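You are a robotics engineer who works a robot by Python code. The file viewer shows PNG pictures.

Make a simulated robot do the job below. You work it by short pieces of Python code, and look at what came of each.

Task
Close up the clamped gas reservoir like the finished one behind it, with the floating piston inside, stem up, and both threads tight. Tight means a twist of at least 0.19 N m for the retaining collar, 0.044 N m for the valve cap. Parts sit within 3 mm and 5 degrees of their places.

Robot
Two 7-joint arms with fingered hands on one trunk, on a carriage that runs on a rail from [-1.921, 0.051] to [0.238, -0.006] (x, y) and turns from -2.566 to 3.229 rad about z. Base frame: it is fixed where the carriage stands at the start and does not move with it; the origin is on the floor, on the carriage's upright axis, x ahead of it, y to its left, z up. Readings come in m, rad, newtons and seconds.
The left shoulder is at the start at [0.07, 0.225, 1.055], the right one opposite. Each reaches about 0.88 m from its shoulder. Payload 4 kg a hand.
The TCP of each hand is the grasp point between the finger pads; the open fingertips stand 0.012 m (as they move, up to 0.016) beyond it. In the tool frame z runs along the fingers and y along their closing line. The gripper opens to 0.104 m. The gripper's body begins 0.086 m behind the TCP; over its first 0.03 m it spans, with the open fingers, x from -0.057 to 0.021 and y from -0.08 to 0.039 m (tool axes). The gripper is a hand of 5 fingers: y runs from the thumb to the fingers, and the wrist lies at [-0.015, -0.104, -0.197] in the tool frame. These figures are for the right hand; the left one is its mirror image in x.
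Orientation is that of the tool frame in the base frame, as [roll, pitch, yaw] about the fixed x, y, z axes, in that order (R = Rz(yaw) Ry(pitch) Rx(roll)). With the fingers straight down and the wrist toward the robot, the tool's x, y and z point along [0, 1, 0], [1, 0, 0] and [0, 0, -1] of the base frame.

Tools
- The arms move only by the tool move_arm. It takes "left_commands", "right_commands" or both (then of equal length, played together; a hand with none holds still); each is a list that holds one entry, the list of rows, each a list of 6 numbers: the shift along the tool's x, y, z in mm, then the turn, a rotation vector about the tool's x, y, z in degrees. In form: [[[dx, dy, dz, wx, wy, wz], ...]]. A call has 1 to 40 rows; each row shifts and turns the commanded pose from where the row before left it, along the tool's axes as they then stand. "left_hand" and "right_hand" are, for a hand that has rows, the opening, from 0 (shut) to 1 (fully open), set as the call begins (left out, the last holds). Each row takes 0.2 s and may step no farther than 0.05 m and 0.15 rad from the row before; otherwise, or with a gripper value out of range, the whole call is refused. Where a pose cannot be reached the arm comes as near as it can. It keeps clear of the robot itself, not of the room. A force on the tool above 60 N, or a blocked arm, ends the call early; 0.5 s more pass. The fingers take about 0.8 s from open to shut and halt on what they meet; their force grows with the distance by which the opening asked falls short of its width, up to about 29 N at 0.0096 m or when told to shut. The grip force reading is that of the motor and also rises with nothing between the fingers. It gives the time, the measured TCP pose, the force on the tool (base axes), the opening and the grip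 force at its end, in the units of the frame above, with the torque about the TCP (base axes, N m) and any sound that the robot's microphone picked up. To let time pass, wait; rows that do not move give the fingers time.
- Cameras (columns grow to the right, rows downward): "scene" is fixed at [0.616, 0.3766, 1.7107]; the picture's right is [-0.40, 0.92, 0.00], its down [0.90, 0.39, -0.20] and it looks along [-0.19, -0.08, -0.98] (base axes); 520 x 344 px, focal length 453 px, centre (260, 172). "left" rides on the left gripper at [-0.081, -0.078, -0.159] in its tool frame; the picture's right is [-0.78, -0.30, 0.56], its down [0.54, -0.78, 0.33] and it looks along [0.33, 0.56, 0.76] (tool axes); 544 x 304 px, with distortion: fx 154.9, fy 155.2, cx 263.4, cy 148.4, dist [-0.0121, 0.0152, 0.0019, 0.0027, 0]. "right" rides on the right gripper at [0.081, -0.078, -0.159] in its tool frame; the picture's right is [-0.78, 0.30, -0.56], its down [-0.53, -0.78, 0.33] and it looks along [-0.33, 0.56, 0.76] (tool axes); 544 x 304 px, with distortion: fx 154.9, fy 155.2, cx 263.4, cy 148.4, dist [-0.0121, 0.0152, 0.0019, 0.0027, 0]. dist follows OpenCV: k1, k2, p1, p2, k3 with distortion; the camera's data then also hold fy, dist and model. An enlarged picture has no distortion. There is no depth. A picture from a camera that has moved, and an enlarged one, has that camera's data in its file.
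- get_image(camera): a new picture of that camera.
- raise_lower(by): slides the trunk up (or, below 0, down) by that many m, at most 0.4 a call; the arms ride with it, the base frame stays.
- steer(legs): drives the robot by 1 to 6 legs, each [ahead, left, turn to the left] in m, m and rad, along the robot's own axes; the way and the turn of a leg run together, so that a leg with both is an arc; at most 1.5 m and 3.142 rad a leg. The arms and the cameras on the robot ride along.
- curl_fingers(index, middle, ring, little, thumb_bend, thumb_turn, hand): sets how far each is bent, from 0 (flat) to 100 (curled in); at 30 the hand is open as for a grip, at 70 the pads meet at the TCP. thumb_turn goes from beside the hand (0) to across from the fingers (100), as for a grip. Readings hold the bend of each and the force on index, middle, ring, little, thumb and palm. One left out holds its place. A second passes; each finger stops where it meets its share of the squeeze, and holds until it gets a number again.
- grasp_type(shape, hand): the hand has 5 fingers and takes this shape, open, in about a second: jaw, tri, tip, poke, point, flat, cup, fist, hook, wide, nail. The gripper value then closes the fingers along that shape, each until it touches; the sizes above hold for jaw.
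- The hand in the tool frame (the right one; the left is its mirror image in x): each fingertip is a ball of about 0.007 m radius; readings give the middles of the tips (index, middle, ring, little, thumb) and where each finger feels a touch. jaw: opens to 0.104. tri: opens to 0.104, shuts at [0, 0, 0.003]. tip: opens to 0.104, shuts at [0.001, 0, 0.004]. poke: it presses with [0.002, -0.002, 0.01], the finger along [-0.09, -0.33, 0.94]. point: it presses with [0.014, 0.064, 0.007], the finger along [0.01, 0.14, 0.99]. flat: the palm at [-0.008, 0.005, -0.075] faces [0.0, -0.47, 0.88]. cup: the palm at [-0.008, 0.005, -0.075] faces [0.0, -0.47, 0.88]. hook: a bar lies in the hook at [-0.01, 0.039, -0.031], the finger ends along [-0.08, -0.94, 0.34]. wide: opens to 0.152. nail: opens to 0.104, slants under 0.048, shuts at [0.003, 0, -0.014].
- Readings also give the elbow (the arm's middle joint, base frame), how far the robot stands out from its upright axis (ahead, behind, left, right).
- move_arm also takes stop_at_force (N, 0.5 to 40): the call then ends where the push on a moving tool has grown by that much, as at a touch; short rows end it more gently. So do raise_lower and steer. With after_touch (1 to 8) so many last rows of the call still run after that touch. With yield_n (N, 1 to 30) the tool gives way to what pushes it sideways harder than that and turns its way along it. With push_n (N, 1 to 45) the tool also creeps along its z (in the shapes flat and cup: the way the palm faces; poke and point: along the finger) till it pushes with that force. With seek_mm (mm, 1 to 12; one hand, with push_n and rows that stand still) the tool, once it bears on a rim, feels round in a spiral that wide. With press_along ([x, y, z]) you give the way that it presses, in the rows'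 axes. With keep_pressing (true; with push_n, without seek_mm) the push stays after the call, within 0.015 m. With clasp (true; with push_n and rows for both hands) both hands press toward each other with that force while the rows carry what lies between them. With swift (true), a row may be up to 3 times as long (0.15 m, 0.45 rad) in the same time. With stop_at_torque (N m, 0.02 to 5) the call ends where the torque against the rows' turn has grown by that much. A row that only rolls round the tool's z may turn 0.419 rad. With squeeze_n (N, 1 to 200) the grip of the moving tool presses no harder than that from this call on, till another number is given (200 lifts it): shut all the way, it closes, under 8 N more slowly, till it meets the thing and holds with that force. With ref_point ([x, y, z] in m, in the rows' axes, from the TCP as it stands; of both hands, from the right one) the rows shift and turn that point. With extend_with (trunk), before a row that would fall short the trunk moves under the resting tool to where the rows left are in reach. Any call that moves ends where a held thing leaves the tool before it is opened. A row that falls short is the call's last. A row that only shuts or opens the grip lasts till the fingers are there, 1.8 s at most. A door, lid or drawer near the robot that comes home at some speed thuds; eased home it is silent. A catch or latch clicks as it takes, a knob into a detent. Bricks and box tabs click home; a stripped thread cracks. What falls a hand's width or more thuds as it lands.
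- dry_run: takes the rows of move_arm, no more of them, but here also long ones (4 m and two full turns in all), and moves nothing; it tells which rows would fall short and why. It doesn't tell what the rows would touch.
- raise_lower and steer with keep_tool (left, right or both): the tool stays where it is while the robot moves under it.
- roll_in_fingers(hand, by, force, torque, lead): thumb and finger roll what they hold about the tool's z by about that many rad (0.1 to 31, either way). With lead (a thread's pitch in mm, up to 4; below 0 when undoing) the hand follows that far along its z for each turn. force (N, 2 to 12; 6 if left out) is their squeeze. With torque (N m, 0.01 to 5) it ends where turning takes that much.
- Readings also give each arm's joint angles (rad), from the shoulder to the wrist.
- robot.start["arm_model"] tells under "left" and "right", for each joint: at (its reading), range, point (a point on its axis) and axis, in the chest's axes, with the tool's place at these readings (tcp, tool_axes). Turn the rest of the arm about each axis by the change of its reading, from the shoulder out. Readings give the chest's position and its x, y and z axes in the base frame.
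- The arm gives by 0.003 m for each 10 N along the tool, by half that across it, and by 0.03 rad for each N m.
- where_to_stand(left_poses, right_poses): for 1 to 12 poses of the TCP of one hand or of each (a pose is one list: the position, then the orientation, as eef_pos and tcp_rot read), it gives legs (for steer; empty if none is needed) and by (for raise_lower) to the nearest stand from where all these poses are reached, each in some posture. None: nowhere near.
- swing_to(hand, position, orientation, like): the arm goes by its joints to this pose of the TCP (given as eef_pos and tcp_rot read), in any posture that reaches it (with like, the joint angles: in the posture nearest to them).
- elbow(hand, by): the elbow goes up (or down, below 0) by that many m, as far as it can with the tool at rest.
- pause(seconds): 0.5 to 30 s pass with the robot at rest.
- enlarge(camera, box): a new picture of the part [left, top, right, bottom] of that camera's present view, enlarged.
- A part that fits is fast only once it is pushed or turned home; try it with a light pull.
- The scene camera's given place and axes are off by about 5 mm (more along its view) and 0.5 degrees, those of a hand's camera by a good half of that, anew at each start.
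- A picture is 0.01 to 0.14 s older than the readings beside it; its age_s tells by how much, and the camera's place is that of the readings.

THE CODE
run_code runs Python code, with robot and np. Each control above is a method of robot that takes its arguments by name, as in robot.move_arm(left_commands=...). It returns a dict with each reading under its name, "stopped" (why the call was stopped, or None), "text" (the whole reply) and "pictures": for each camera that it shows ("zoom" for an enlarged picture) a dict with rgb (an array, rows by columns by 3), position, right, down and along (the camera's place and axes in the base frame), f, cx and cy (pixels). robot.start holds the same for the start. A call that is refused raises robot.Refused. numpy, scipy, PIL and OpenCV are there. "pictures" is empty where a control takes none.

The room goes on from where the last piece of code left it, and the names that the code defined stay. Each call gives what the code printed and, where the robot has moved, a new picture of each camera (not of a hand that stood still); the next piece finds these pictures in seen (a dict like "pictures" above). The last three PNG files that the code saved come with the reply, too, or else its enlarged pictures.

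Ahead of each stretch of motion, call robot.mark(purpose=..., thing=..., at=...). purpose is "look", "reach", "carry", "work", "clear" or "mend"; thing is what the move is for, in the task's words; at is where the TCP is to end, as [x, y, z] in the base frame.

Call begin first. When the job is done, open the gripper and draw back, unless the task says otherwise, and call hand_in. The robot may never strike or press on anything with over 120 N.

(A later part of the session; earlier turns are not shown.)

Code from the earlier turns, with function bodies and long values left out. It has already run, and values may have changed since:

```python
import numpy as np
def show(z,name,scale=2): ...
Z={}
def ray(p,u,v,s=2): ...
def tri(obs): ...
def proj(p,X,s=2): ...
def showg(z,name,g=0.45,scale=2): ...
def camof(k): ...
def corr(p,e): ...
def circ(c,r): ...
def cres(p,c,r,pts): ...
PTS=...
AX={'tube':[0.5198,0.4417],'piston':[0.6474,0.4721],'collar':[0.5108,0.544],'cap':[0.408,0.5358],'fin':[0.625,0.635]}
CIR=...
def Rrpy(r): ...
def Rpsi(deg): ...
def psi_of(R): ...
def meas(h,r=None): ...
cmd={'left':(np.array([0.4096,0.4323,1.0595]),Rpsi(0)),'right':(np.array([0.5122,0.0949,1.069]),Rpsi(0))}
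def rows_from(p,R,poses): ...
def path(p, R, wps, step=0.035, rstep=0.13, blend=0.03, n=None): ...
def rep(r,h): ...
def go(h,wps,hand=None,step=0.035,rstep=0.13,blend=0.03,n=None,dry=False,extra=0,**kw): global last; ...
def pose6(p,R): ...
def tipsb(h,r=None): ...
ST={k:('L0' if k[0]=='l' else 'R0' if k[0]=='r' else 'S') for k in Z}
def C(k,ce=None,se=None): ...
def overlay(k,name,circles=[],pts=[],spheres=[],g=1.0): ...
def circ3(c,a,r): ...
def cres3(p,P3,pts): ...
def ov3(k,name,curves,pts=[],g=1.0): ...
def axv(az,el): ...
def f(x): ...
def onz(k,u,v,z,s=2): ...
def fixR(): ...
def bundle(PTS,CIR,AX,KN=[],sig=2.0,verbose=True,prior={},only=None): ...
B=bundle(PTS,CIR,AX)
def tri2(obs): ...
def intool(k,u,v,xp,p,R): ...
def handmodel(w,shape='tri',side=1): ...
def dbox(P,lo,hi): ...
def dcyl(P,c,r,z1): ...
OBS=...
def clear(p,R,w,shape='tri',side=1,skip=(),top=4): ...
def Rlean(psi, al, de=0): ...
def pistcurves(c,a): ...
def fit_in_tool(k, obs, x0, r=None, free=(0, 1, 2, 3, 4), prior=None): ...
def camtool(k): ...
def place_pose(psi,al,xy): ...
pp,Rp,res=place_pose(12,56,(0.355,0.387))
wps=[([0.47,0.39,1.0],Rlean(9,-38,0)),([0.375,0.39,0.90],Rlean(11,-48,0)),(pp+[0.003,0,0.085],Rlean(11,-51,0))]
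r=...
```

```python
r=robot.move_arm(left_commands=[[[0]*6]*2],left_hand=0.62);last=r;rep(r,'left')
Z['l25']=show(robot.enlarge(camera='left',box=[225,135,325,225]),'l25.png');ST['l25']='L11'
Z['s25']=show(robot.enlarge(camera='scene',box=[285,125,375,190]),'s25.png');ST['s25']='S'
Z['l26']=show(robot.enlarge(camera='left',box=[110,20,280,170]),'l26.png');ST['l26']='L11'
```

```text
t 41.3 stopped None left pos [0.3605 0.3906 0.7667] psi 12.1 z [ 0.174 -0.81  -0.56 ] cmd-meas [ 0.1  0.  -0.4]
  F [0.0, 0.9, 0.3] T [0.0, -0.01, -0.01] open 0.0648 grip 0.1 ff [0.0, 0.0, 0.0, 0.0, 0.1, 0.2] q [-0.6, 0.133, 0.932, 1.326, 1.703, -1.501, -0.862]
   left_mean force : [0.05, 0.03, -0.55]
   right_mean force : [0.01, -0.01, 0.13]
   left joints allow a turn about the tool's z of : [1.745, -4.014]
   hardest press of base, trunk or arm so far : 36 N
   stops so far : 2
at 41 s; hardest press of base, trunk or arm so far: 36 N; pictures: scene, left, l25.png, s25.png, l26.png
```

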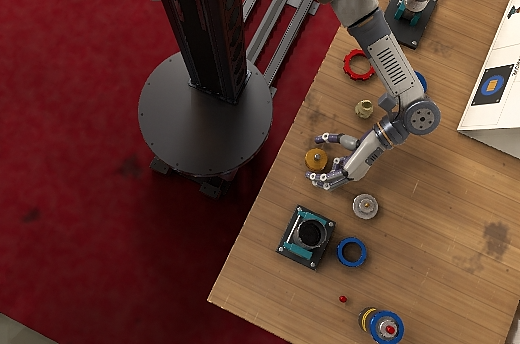

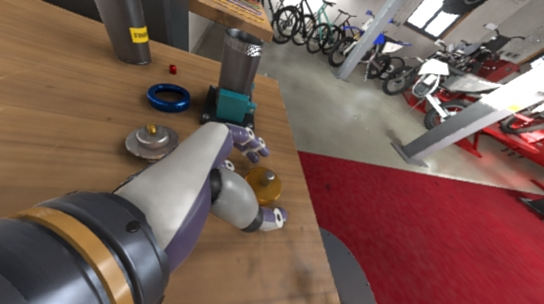

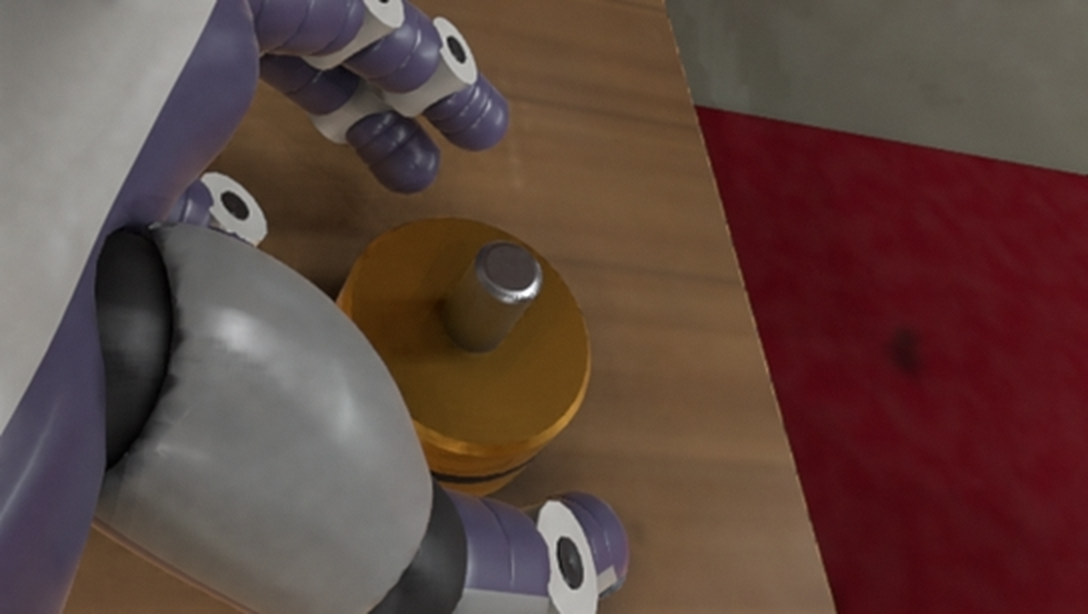

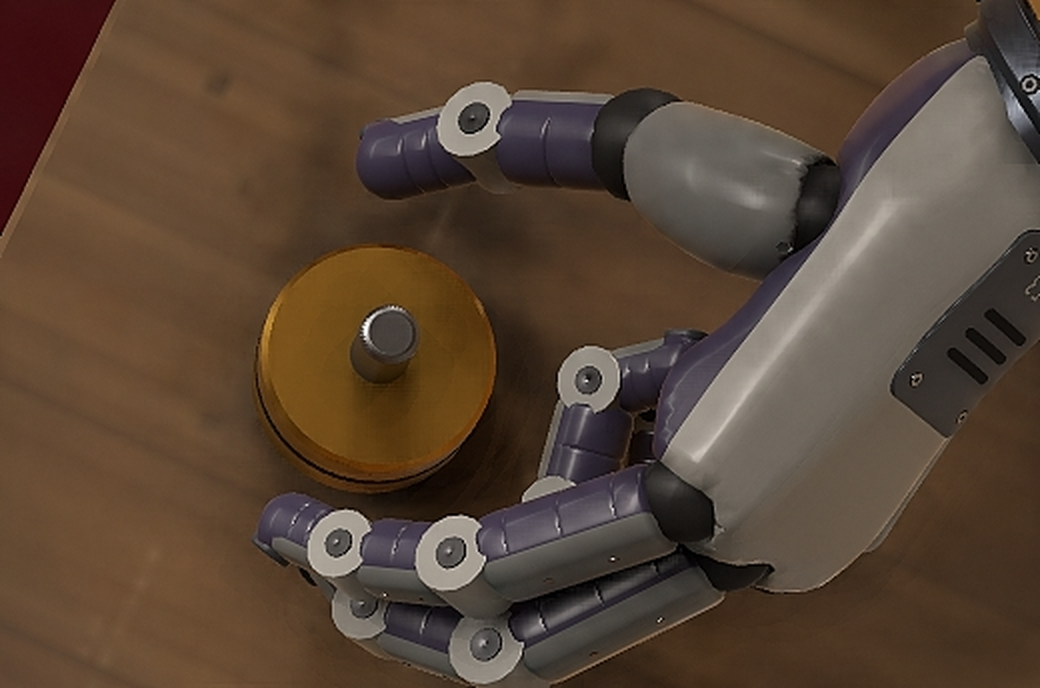

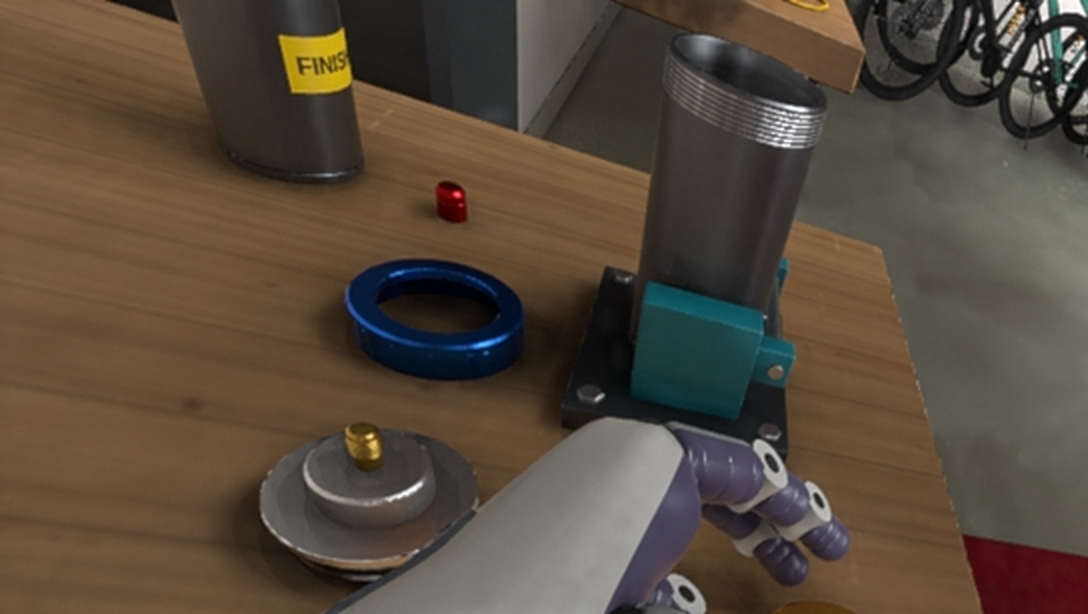

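```python
Z['l27']=show(robot.enlarge(camera='left',box=[118,115,188,165]),'l27.png');ST['l27']='L11'
Z['l28']=show(robot.enlarge(camera='left',box=[138,58,208,115]),'l28.png');ST['l28']='L11'
Z['l29']=show(robot.enlarge(camera='left',box=[200,20,290,130]),'l29.png');ST['l29']='L11'
```

```text
at 41 s; hardest press of base, trunk or arm so far: 36 N; pictures: l27.png, l28.png, l29.png
```

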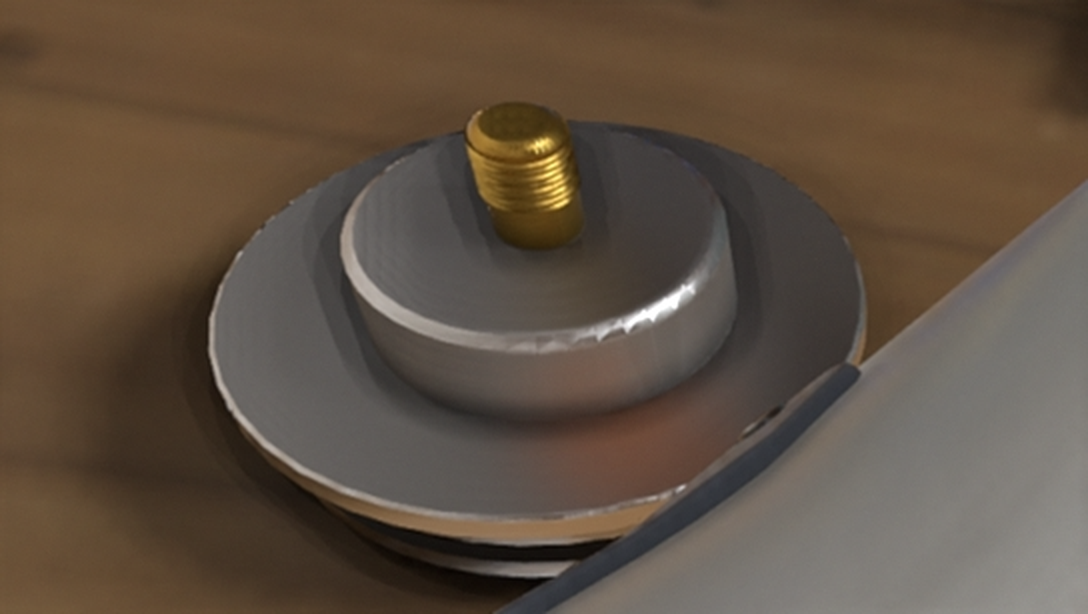

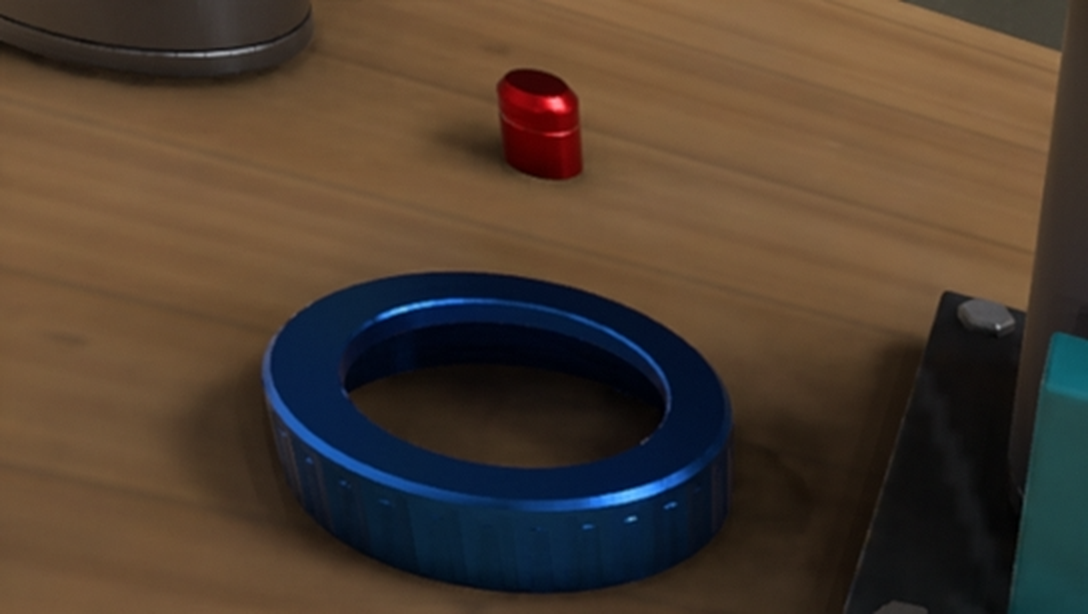

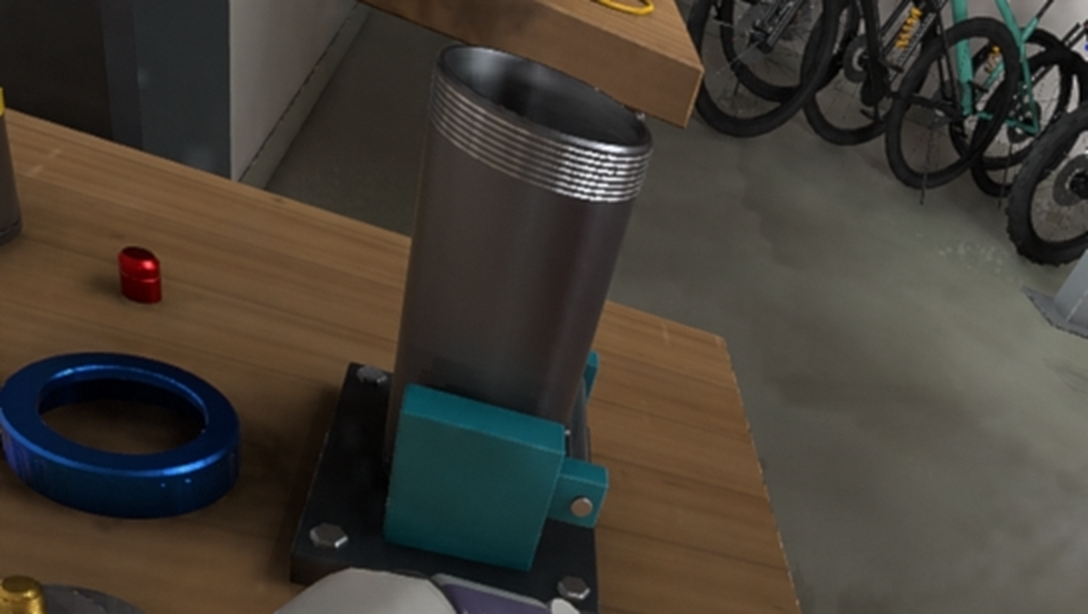

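```python
Z['s27']=show(robot.enlarge(camera='scene',box=[325,180,410,236]),'s27.png');ST['s27']='S'
Z['s28']=show(robot.enlarge(camera='scene',box=[360,0,470,70]),'s28.png');ST['s28']='S'
Z['l30']=show(robot.enlarge(camera='left',box=[215,25,270,62]),'l30.png');ST['l30']='L11'
```

```text
at 41 s; hardest press of base, trunk or arm so far: 36 N; pictures: s27.png, s28.png, l30.png
```

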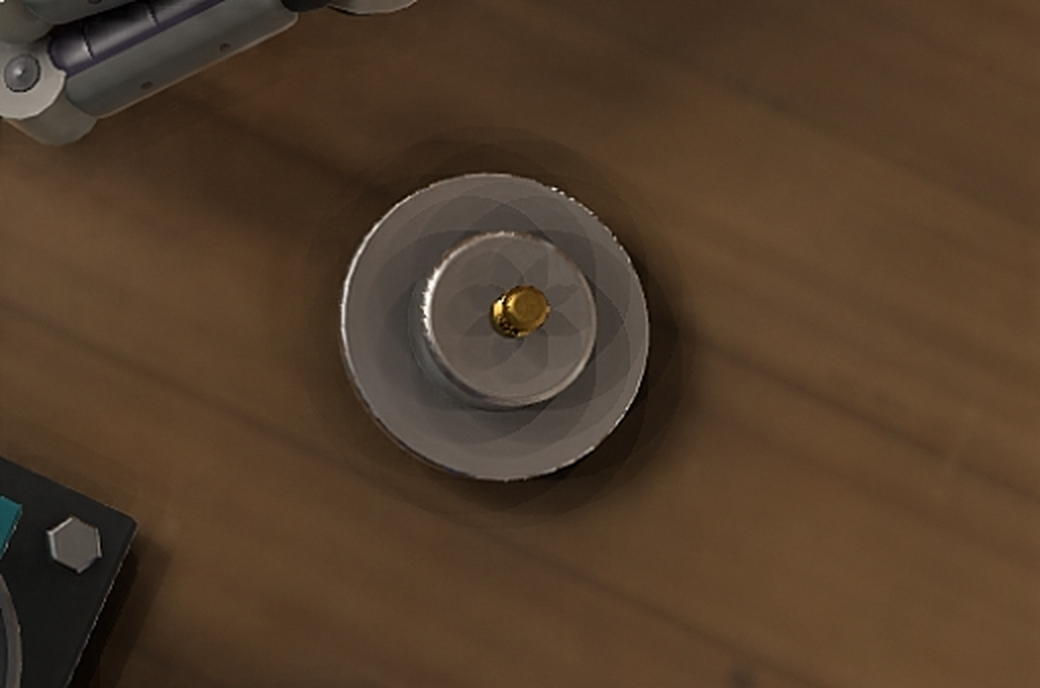

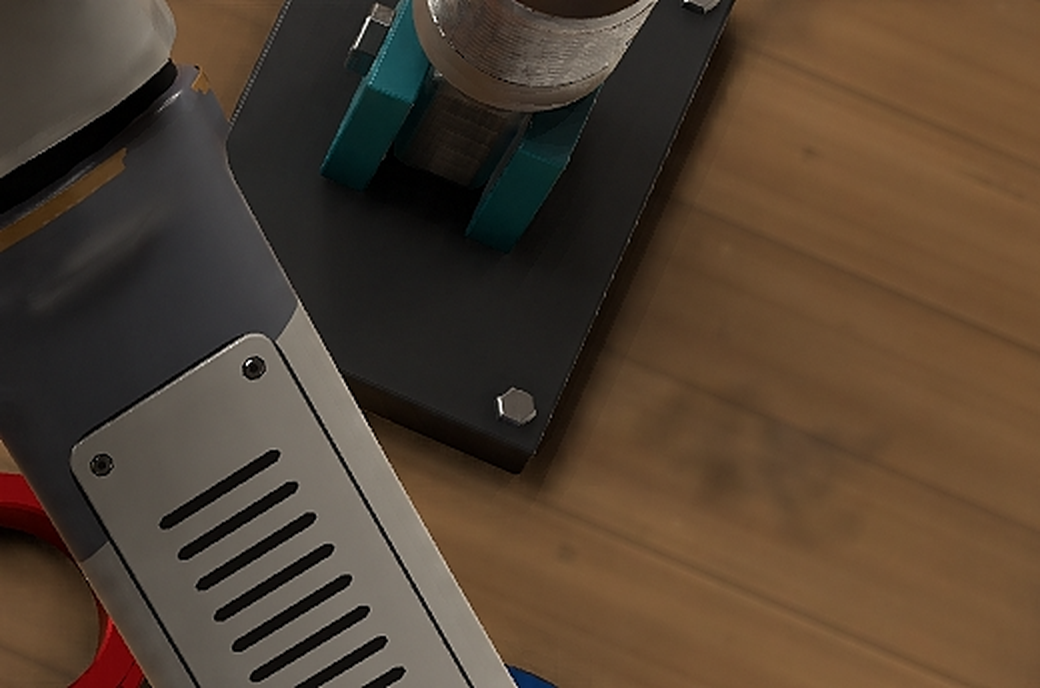

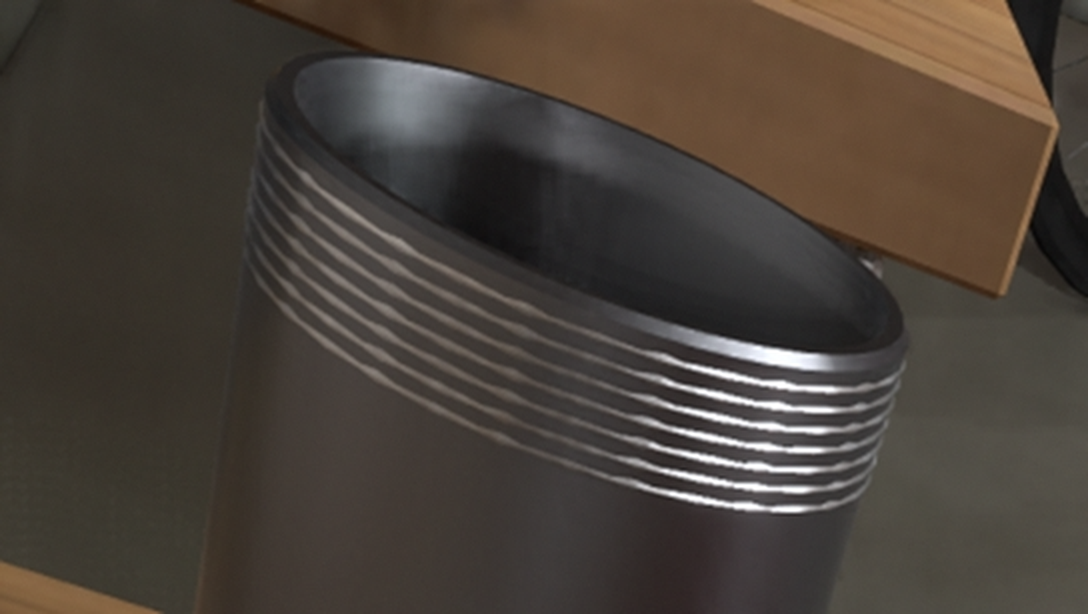

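```python
for k in ('pist2_top','pist2_ring','pist2_bot','stem2_top','stem2_bot'): CIR.pop(k)
AX.pop('piston2')
PTS['valve']+=[('l27',517,122),('s27',526,308),('l26',362,430)]
PTS['red']+=[('l28',536,82),('l29',138,255)]
PTS['b3']+=[('l29',328,536),('s27',75,543)]
PTS['b1']+=[('l29',573,587)]
PTS['b4']+=[('l28',986,315),('l29',372,373)]
PTS['b2']+=[('l16',829,518)]
PTS['stem3']=[('s25',390,333),('l25',508,266)]
B['p_stem3']=tri2(PTS['stem3'])[0]
AX['piston3']=list(B['p_stem3'][:2])
CIR['pist3_top']=('piston3',0.762,0.0222,{'s25':[(385,250),(491,358),(380,466),(273,358),(306,283),(458,280),(456,434),(305,435)],'l25':[(440,219),(540,258),(587,345),(560,410),(490,442),(430,428),(355,300),(380,240)]})
CIR['tube_in'][3]['l30']=[(295,88),(340,57),(450,70),(600,118),(760,197),(860,277),(882,325),(830,350),(700,328),(550,278),(400,200),(320,140)]
CIR['col_in'][3]['l28']=[(343,375),(380,317),(470,298),(580,317),(660,372),(668,410),(620,455),(530,468),(420,447)]
CIR['col_out']=('collar',0.753,0.029,{'l28':[(270,370),(320,302),(450,273),(620,300),(718,385),(715,445),(640,487),(530,500),(400,476),(305,425)],'s1':[(753,367),(873,490),(750,612),(634,490)]})
CIR['col_bot']=('collar',0.74,0.030,{'l28':[(305,510),(400,570),(540,592),(650,575),(718,532)]})
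CIR['boss']=('cap',0.764,0.014,{'s27':[(510,236),(592,320),(510,400),(430,318)],'l27':[(352,235),(400,163),(640,140),(715,215),(680,285),(540,333),(410,305)]})
CIR['boss_bot']=('cap',0.754,0.015,{'l27':[(400,375),(470,408),(560,420),(660,398),(725,340)]})
CIR['flange'][3]['s27']=[(495,174),(648,326),(497,480),(343,325),(387,218),(603,217),(603,435),(388,436)]
CIR['flange'][3]['l27']=[(213,330),(260,228),(400,148),(700,145),(820,210),(864,310),(270,445),(400,503),(540,518),(650,501)]
CIR['flange_bot']=('cap',0.75,0.0264,{'l27':[(330,500),(420,530),(540,541),(610,535)]})
CIR['cap_bot']=('cap',0.74,0.023,{'l27':[(380,543),(450,570),(540,577)]})
CIR['red_bot']=('redax',0.74,0.0065,{'l28':[(508,163),(530,176),(560,180),(579,174)],'l14':[(208,131),(200,113),(200,148)],'r3':[(350,375),(400,368),(417,347),(300,364)]})
AX['redax']=list(B['p_red'][:2])
CIR['red_top']=('redax',0.755,0.0045,{'s3':[(838,332),(866,359),(838,386),(811,359)],'l28':[(508,77),(530,70),(563,86),(545,95)]})
B=bundle(PTS,CIR,AX)
```

```text
rms 0.9399304605490219
ce_scene [ 0.0011 -0.0009  0.0076  0.0045 -0.0051 -0.009 ] +- [1.7 1.9 2.4 1.9 1.8 1.9]
ce_left [-0.0005 -0.001   0.0012  0.004  -0.0021 -0.0031] +- [1.  1.2 1.2 1.3 1.7 1.9]
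ce_right [ 0.      0.0002 -0.0013 -0.0007  0.0015 -0.0039] +- [1.4 1.4 1.4 2.1 1.9 2.4]
se_L0 [ 0.0004  0.0002 -0.0007  0.0013 -0.0004  0.0003] +- [0.6 0.7 0.8 1.2 1.1 1.1]
se_L1 [-0.0001 -0.0002 -0.0003  0.0001  0.001   0.0002] +- [0.5 0.6 0.6 1.1 1.3 1.2]
se_L11 [-0.0001 -0.0003  0.0006 -0.0009 -0.0005 -0.0005] +- [0.7 0.8 0.7 1.3 1.1 1.1]
se_L2 [-0.0004 -0.0003  0.0002 -0.0001 -0.0004 -0.0002] +- [0.6 0.6 0.7 1.2 1.3 1.3]
se_L5 [ 0.0002  0.0006  0.0004 -0.      0.0001 -0.0001] +- [0.5 0.6 0.6 1.1 1.1 1.2]
se_L6 [ 0.     -0.0002  0.0001  0.0001 -0.     -0.    ] +- [0.8 0.7 0.8 1.3 1.3 1.3]
se_R0 [ 0.      0.     -0.0003 -0.0001  0.0002 -0.0004] +- [0.8 0.9 0.9 1.3 1.3 1.3]
p_stem [0.6417 0.4664 0.7805] +- [1.6 1.1 1.2]
p_red [0.6015 0.5537 0.7523] +- [1.6 1.2 1.1]
p_b1 [0.4699 0.4008 0.7525] +- [1.5 1.  1.2]
p_b2 [0.5624 0.3986 0.7521] +- [1.5 1.  1.1]
p_b3 [0.4717 0.4731 0.7521] +- [1.5 1.1 1.2]
p_valve [0.408  0.5246 0.7767] +- [1.5 1.1 1. ]
p_finred [0.6173 0.6246 0.8814] +- [1.6 1.3 1.3]
p_b4 [0.5641 0.4709 0.7514] +- [1.5 1.1 1.1]
p_stem3 [0.357  0.3905 0.781 ] +- [1.5 1.1 1.1]
a_tube [0.5173 0.4362] +- [1.5 1. ]
a_piston [0.6421 0.4665] +- [1.6 1.1]
a_collar [0.5073 0.5335] +- [1.5 1.1]
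a_cap [0.4077 0.5246] +- [1.5 1.1]
a_fin [0.6177 0.6243] +- [1.6 1.3]
a_piston3 [0.3568 0.3907] +- [1.5 1.1]
a_redax [0.6016 0.5537] +- [1.6 1.2]
c_tube_in [0.862  0.0246] +- [0.9 0.1]
c_ledge_out [0.8054 0.0235] +- [1.  0.2]
c_ledge_in [0.8043 0.019 ] +- [1.  0.1]
c_pist_top [0.7607 0.0226] +- [1.2 0.1]
c_col_in [0.7535 0.0209] +- [1.  0.1]
c_fin_in [0.8553 0.0211] +- [1.3 0.2]
c_boss [0.764  0.0139] +- [1.  0.1]
c_flange [0.7525 0.0263] +- [1.  0.1]
c_pist3_top [0.7621 0.0221] +- [1.  0.1]
c_col_out [0.7537 0.0289] +- [1.  0.1]
c_col_bot [0.7384 0.0302] +- [1.1 0.4]
c_boss_bot [0.7523 0.0147] +- [1.1 0.3]
c_flange_bot [0.7483 0.0259] +- [1.3 0.5]
c_cap_bot [0.7391 0.0236] +- [1.5 0.6]
c_red_bot [0.7373 0.0061] +- [1.1 0.3]
c_red_top [0.7523 0.0044] +- [1.1 0.1]
at 41 s; hardest press of base, trunk or arm so far: 36 N; pictures: none, as the robot has not moved
```

```python
ZT=0.7385
ps3=np.array(B['a_piston3']);Rs=Rpsi(25)
robot.mark(purpose='reach',thing='floating piston',at=[float(ps3[0]),float(ps3[1]),0.779])
p0,R0=meas('left');cmd['left']=(p0,Rp)
t=np.array([*ps3,0.779])-Rs@np.array([0.0003,0.0,0])
r=go('left',[(p0+[0,0,0.028],Rlean(15,-42,0)),(t+[0,0,0.033],Rlean(21,-12,0)),(t+[0,0,0.026],Rs)],step=0.02,rstep=0.12,blend=0.01)
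print(r['left_elbow'])
Z['l31']=show(robot.enlarge(camera='left',box=[225,135,325,225]),'l31.png');ST['l31']='L12'
overlay('l31','o1.png',circles=[([*ps3,0.762],0.0221),([*ps3,0.781],0.005)])
```

```text
t 43.8 stopped None left pos [0.3562 0.3885 0.8065] psi 24.9 z [-0.    -0.003 -1.   ] cmd-meas [ 0.7  2.  -1.5]
  F [0.5, -0.8, 0.1] T [-0.01, 0.01, 0.0] open 0.0648 grip 0.2 ff [0.0, 0.0, 0.0, 0.0, 0.1, 0.0] q [-0.988, -0.173, 0.639, 2.211, 0.648, -0.686, -0.312]
   left joints allow a turn about the tool's z of : [4.538, 0.0]
   hardest press of base, trunk or arm so far : 36 N
   stops so far : 2
[0.0156, 0.1693, 1.1004]
at 44 s; hardest press of base, trunk or arm so far: 36 N; pictures: scene, left, l31.png, o1.png
```

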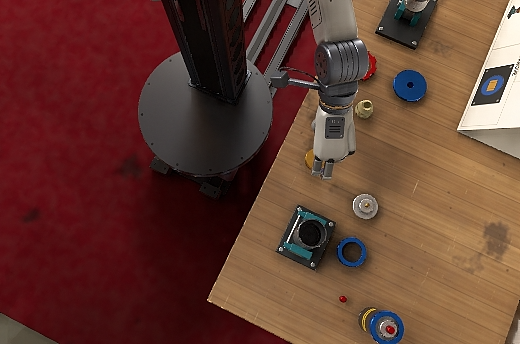

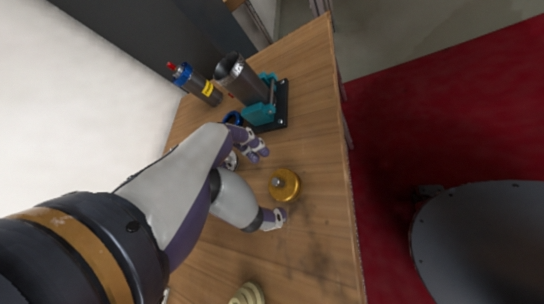

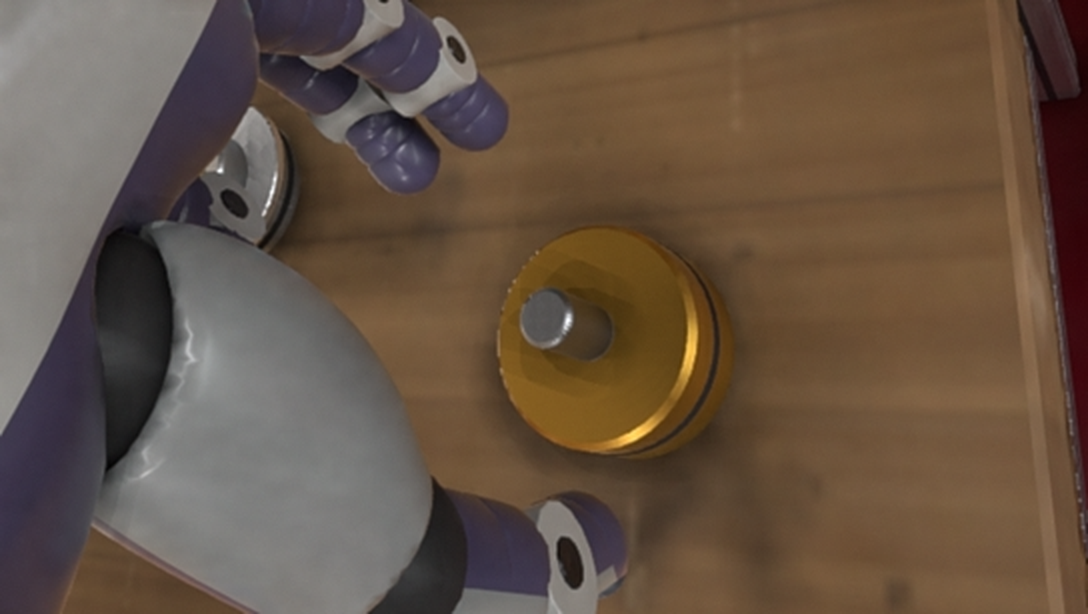

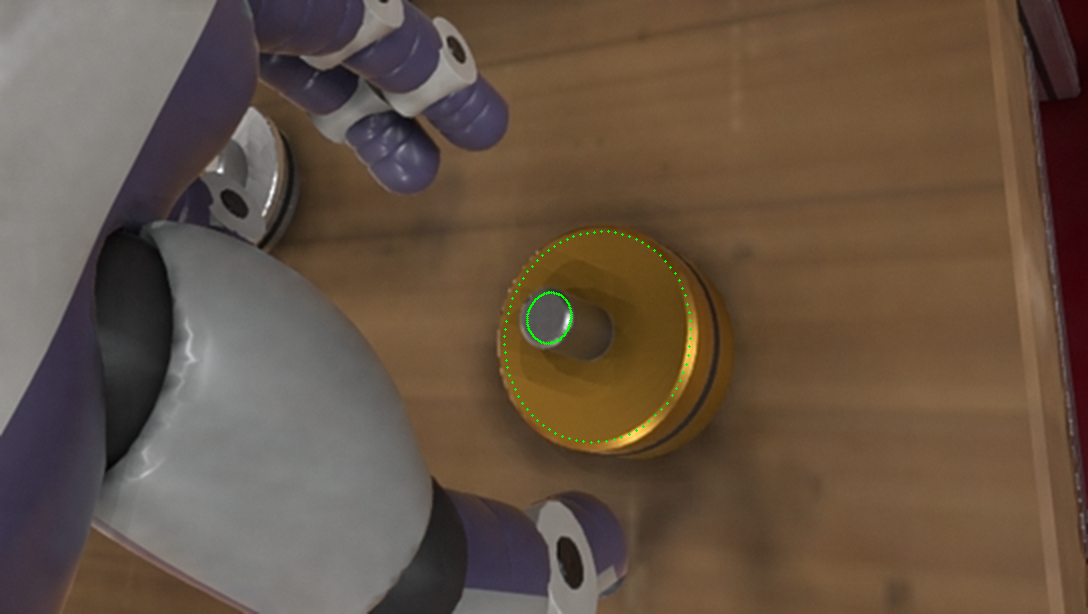

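```python
p0,R0=cmd['left']
r=go('left',[(p0+R0@np.array([0.002,0.001,0.008]),R0),(p0+R0@np.array([0.002,0.001,0.0265]),R0)],hand=0.28,n=4,blend=0.003,extra=1)
print(r['left_fingertips'],r['left_elbow'])
Z['l32']=show(robot.enlarge(camera='left',box=[235,150,315,205]),'l32.png');ST['l32']='L13'
T=tipsb('left')
overlay('l32','o1.png',circles=[([*ps3,0.762],0.0221),([*ps3,0.781],0.005)],pts=[T[0],T[1],T[4]])
p,R=meas('left');print(R.T@(np.array([*ps3,0.781])-p))
```

```text
t 45.2 stopped None left pos [0.355  0.392  0.7805] psi 24.7 z [-0.001 -0.007 -1.   ] cmd-meas [ 2.   0.7 -2. ]
  F [-0.2, 0.4, 0.0] T [-0.02, 0.04, -0.04] open 0.0284 grip 0.1 ff [0.0, 0.0, 0.0, 0.0, 0.1, 0.1] q [-1.007, -0.082, 0.552, 2.121, 0.586, -0.572, -0.208]
   left joints allow a turn about the tool's z of : [5.236, 0.0]
   hardest press of base, trunk or arm so far : 36 N
   stops so far : 2
[[-0.007, 0.0191, 0.004], [0.0087, 0.0212, 0.0038], [0.0252, -0.0073, -0.0546], [0.0363, -0.0081, -0.0612], [0.0001, -0.0199, 0.002]] [0.0074, 0.2015, 1.1073]
[-0.00189623  0.00108938 -0.00049255]
at 45 s; hardest press of base, trunk or arm so far: 36 N; pictures: scene, left, l32.png, o1.png
```

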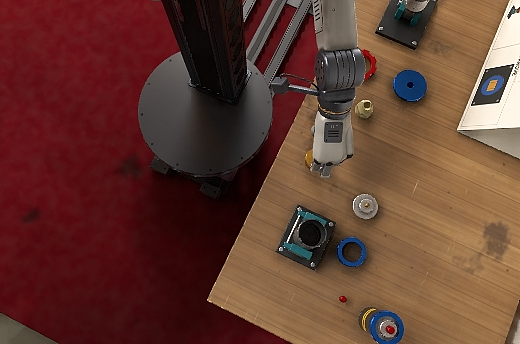

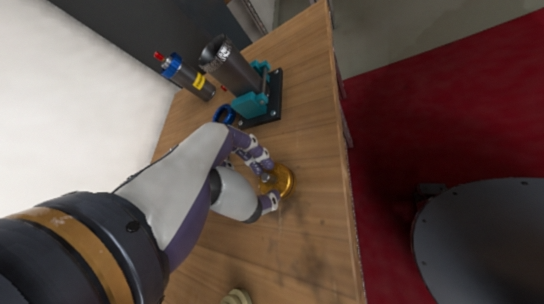

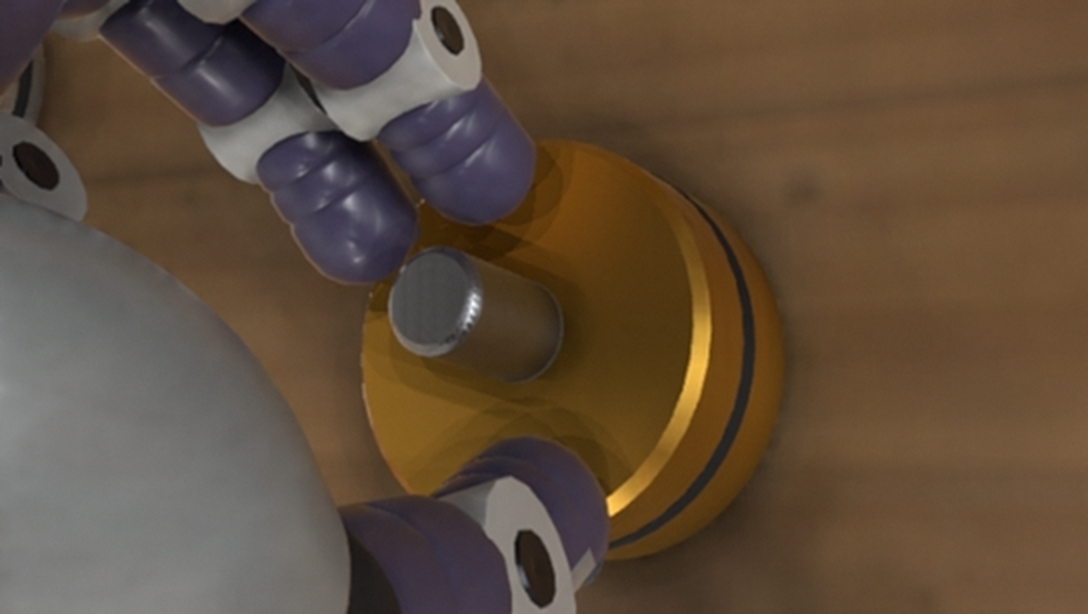

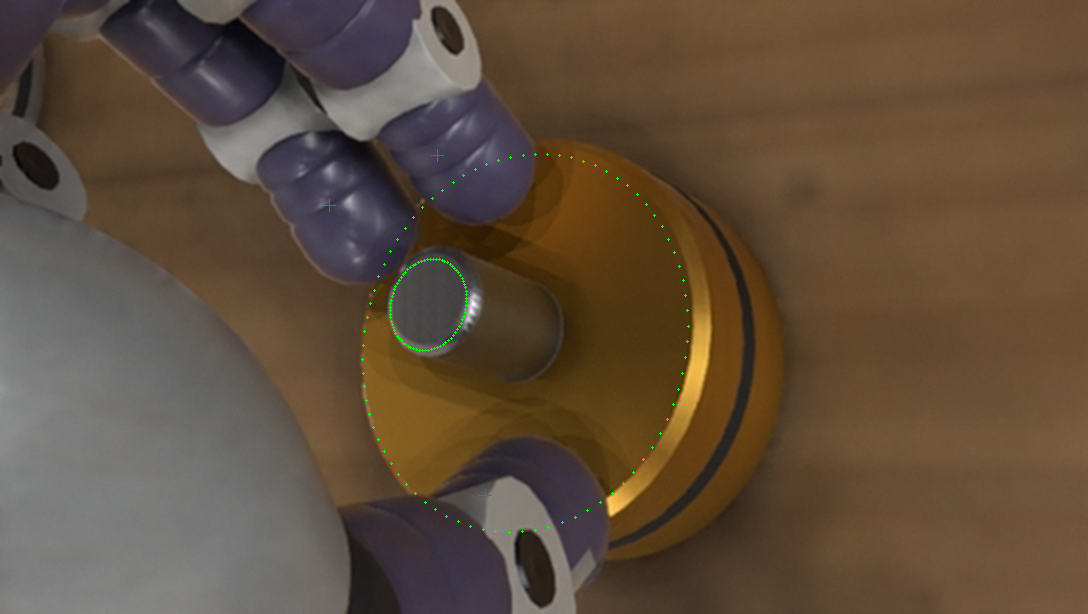

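```python
p0,R0=cmd['left']
r=go('left',[(p0+R0@np.array([-0.001,0.0,0.002]),R0)],n=1)
r=robot.move_arm(left_commands=[[[0]*6]],left_hand=0.0,squeeze_n=8);last=r;rep(r,'left');print(r['left_fingertips'])
Z['l33']=show(robot.enlarge(camera='left',box=[235,150,315,205]),'l33.png');ST['l33']='L14'
p0,R0=cmd['left']
robot.mark(purpose='carry',thing='floating piston',at=[0.5173,0.4362,0.866])
r=go('left',[(p0+[0,0,0.01],R0)],n=2,extra=4);print(r['left_fingertips'])
Z['l34']=show(robot.enlarge(camera='left',box=[235,150,315,205]),'l34.png');ST['l34']='L15'
```

```text
t 45.8 stopped None left pos [0.3573 0.3899 0.7778] psi 24.7 z [-0.002 -0.005 -1.   ] cmd-meas [ 0.1  1.9 -1.3]
  F [0.3, -0.4, -0.4] T [-0.03, -0.01, -0.02] open 0.0295 grip 0.0 ff [0.1, 0.0, 0.0, 0.1, 0.0, 0.0] q [-1.011, -0.065, 0.538, 2.114, 0.564, -0.56, -0.175]
   left joints allow a turn about the tool's z of : [5.411, 0.0]
   hardest press of base, trunk or arm so far : 36 N
   stops so far : 2
t 47.8 stopped None left pos [0.3574 0.3896 0.7774] psi 24.7 z [-0.001 -0.007 -1.   ] cmd-meas [-0.   2.2 -0.9]
  F [-0.1, 0.3, 0.4] T [0.03, 0.0, 0.03] open 0.0049 grip 5.4 ff [3.5, 3.1, 0.1, 0.0, 4.3, 0.1] q [-1.011, -0.066, 0.536, 2.114, 0.564, -0.56, -0.175]
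   left_mean force : [0.1, 0.13, 0.16]
   left_touch : [[-0.0054, 0.0046, 0.0041], [0.0039, 0.0039, 0.0038], None, None, [-0.0011, -0.0067, 0.0021]]
   right_mean force : [-0.03, -0.01, 0.06]
   left joints allow a turn about the tool's z of : [5.411, 0.0]
   hardest press of base, trunk or arm so far : 36 N
   stops so far : 2
[[-0.0089, 0.0072, 0.0044], [0.0089, 0.0064, 0.0041], [0.0247, -0.0067, -0.0597], [0.0358, -0.0074, -0.0665], [-0.0017, -0.0126, 0.0021]]
t 49.1 stopped None left pos [0.3558 0.391  0.7866] psi 24.7 z [-0.001 -0.007 -1.   ] cmd-meas [ 1.6  0.8 -0.1]
  F [-0.1, 0.6, -1.8] T [-0.01, -0.01, 0.03] open 0.0049 grip 5.2 ff [3.7, 3.5, 0.0, 0.0, 4.5, 0.0] q [-1.049, -0.031, 0.517, 2.147, 0.529, -0.553, -0.094]
   left_mean force : [0.13, -0.13, -0.53]
   left_touch : [[-0.0047, 0.0036, 0.0044], [0.0053, 0.0021, 0.0041], None, None, [0.0001, -0.0061, 0.0018]]
   right_mean force : [0.16, -0.07, 0.01]
   left joints allow a turn about the tool's z of : [5.236, -0.175]
   hardest press of base, trunk or arm so far : 36 N
   stops so far : 2
[[-0.0086, 0.0086, 0.0042], [0.0089, 0.0064, 0.0041], [0.0247, -0.004, -0.0656], [0.0371, -0.0059, -0.0696], [-0.0006, -0.0122, 0.0025]]
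at 49 s; hardest press of base, trunk or arm so far: 36 N; pictures: scene, left, l33.png, l34.png
```

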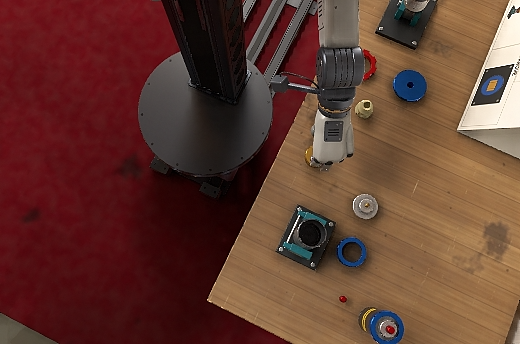

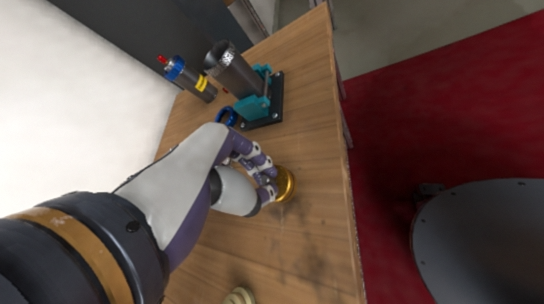

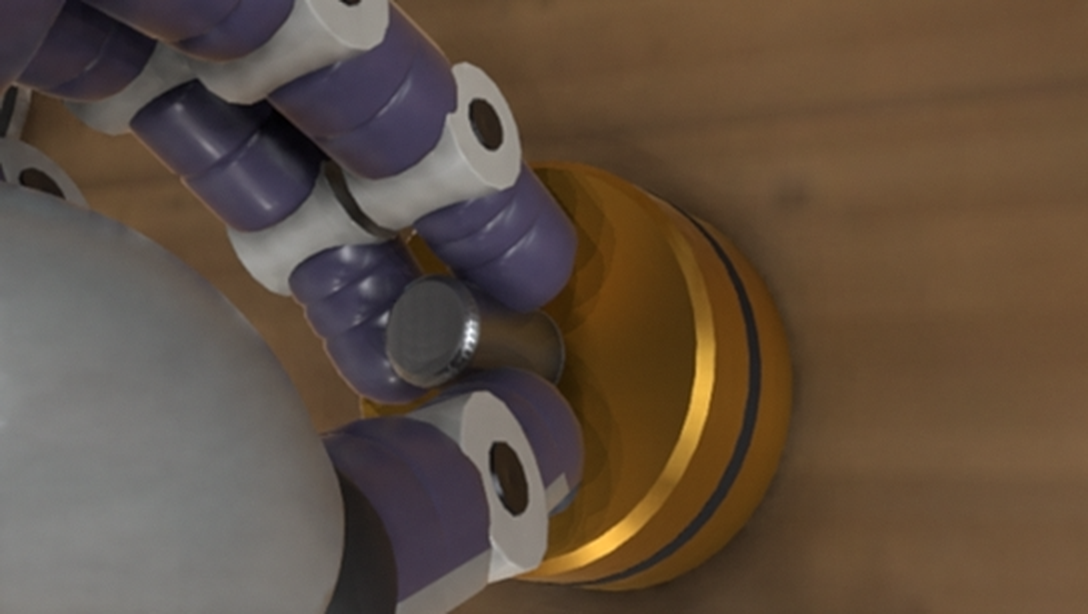

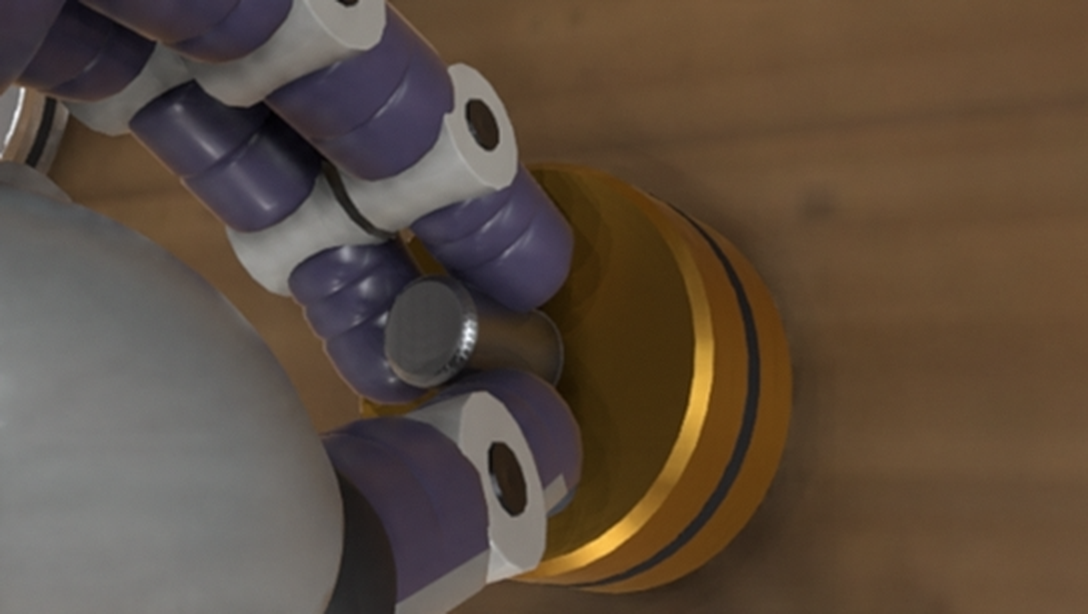

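```python
tube=np.array(B['a_tube']);p0,R0=cmd['left']
tgt=np.array([*tube,0.908])
wps=[(p0+[0.02,0.006,0.05],Rs),([0.445,0.415,0.92],Rs),([tube[0],tube[1],0.924],Rs),(tgt,Rs)]
print([clear(p,R,0.012,top=1)[0][0] for p,R in path(p0,R0,wps,step=0.024,blend=0.015)])
print([round(float(OBS['tube']((p+[0,0,-0.0385])[None])[0])*1000) for p,R in path(p0,R0,wps,step=0.024,blend=0.015)])
r=go('left',wps,step=0.022,blend=0.015,extra=1);print(r['left_fingertips'],r['left_elbow'])
Z['l35']=show(robot.enlarge(camera='left',box=[235,145,335,225]),'l35.png');ST['l35']='L16'
Z['l36']=show(robot.enlarge(camera='left',box=[235,150,315,205]),'l36.png');ST['l36']='L16'
Z['s35']=show(robot.enlarge(camera='scene',box=[265,190,365,275]),'s35.png');ST['s35']='S'
```

```text
[45.2, 66.6, 72.1, 62.3, 56.8, 52.8, 51.1, 47.9, 44.3, 45.6, 40.1, 30.5]
[133, 124, 113, 99, 84, 70, 55, 40, 24, 22, 16, 7]
t 52.2 stopped None left pos [0.5167 0.4354 0.91  ] psi 24.7 z [-0.003 -0.008 -1.   ] cmd-meas [ 0.6  0.8 -2. ]
  F [-0.5, 0.6, -1.2] T [0.03, -0.03, -0.01] open 0.0036 grip 8.0 ff [4.8, 4.1, 0.1, 0.1, 6.5, 0.1] q [-0.628, 0.314, 0.609, 2.325, 0.452, -1.227, 0.244]
   left_touch : [[-0.0052, 0.003, 0.0045], [0.0043, 0.0038, 0.0043], None, None, [0.0002, -0.0063, 0.0026]]
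   left joints allow a turn about the tool's z of : [4.014, -1.92]
   hardest press of base, trunk or arm so far : 36 N
   stops so far : 2
[[-0.0088, 0.0068, 0.0036], [0.0089, 0.0064, 0.0041], [0.0248, -0.004, -0.0657], [0.0371, -0.0059, -0.0696], [-0.0006, -0.0122, 0.0025]] [0.115, 0.3353, 1.0362]
at 52 s; hardest press of base, trunk or arm so far: 36 N; pictures: scene, left, l35.png, l36.png, s35.png
```

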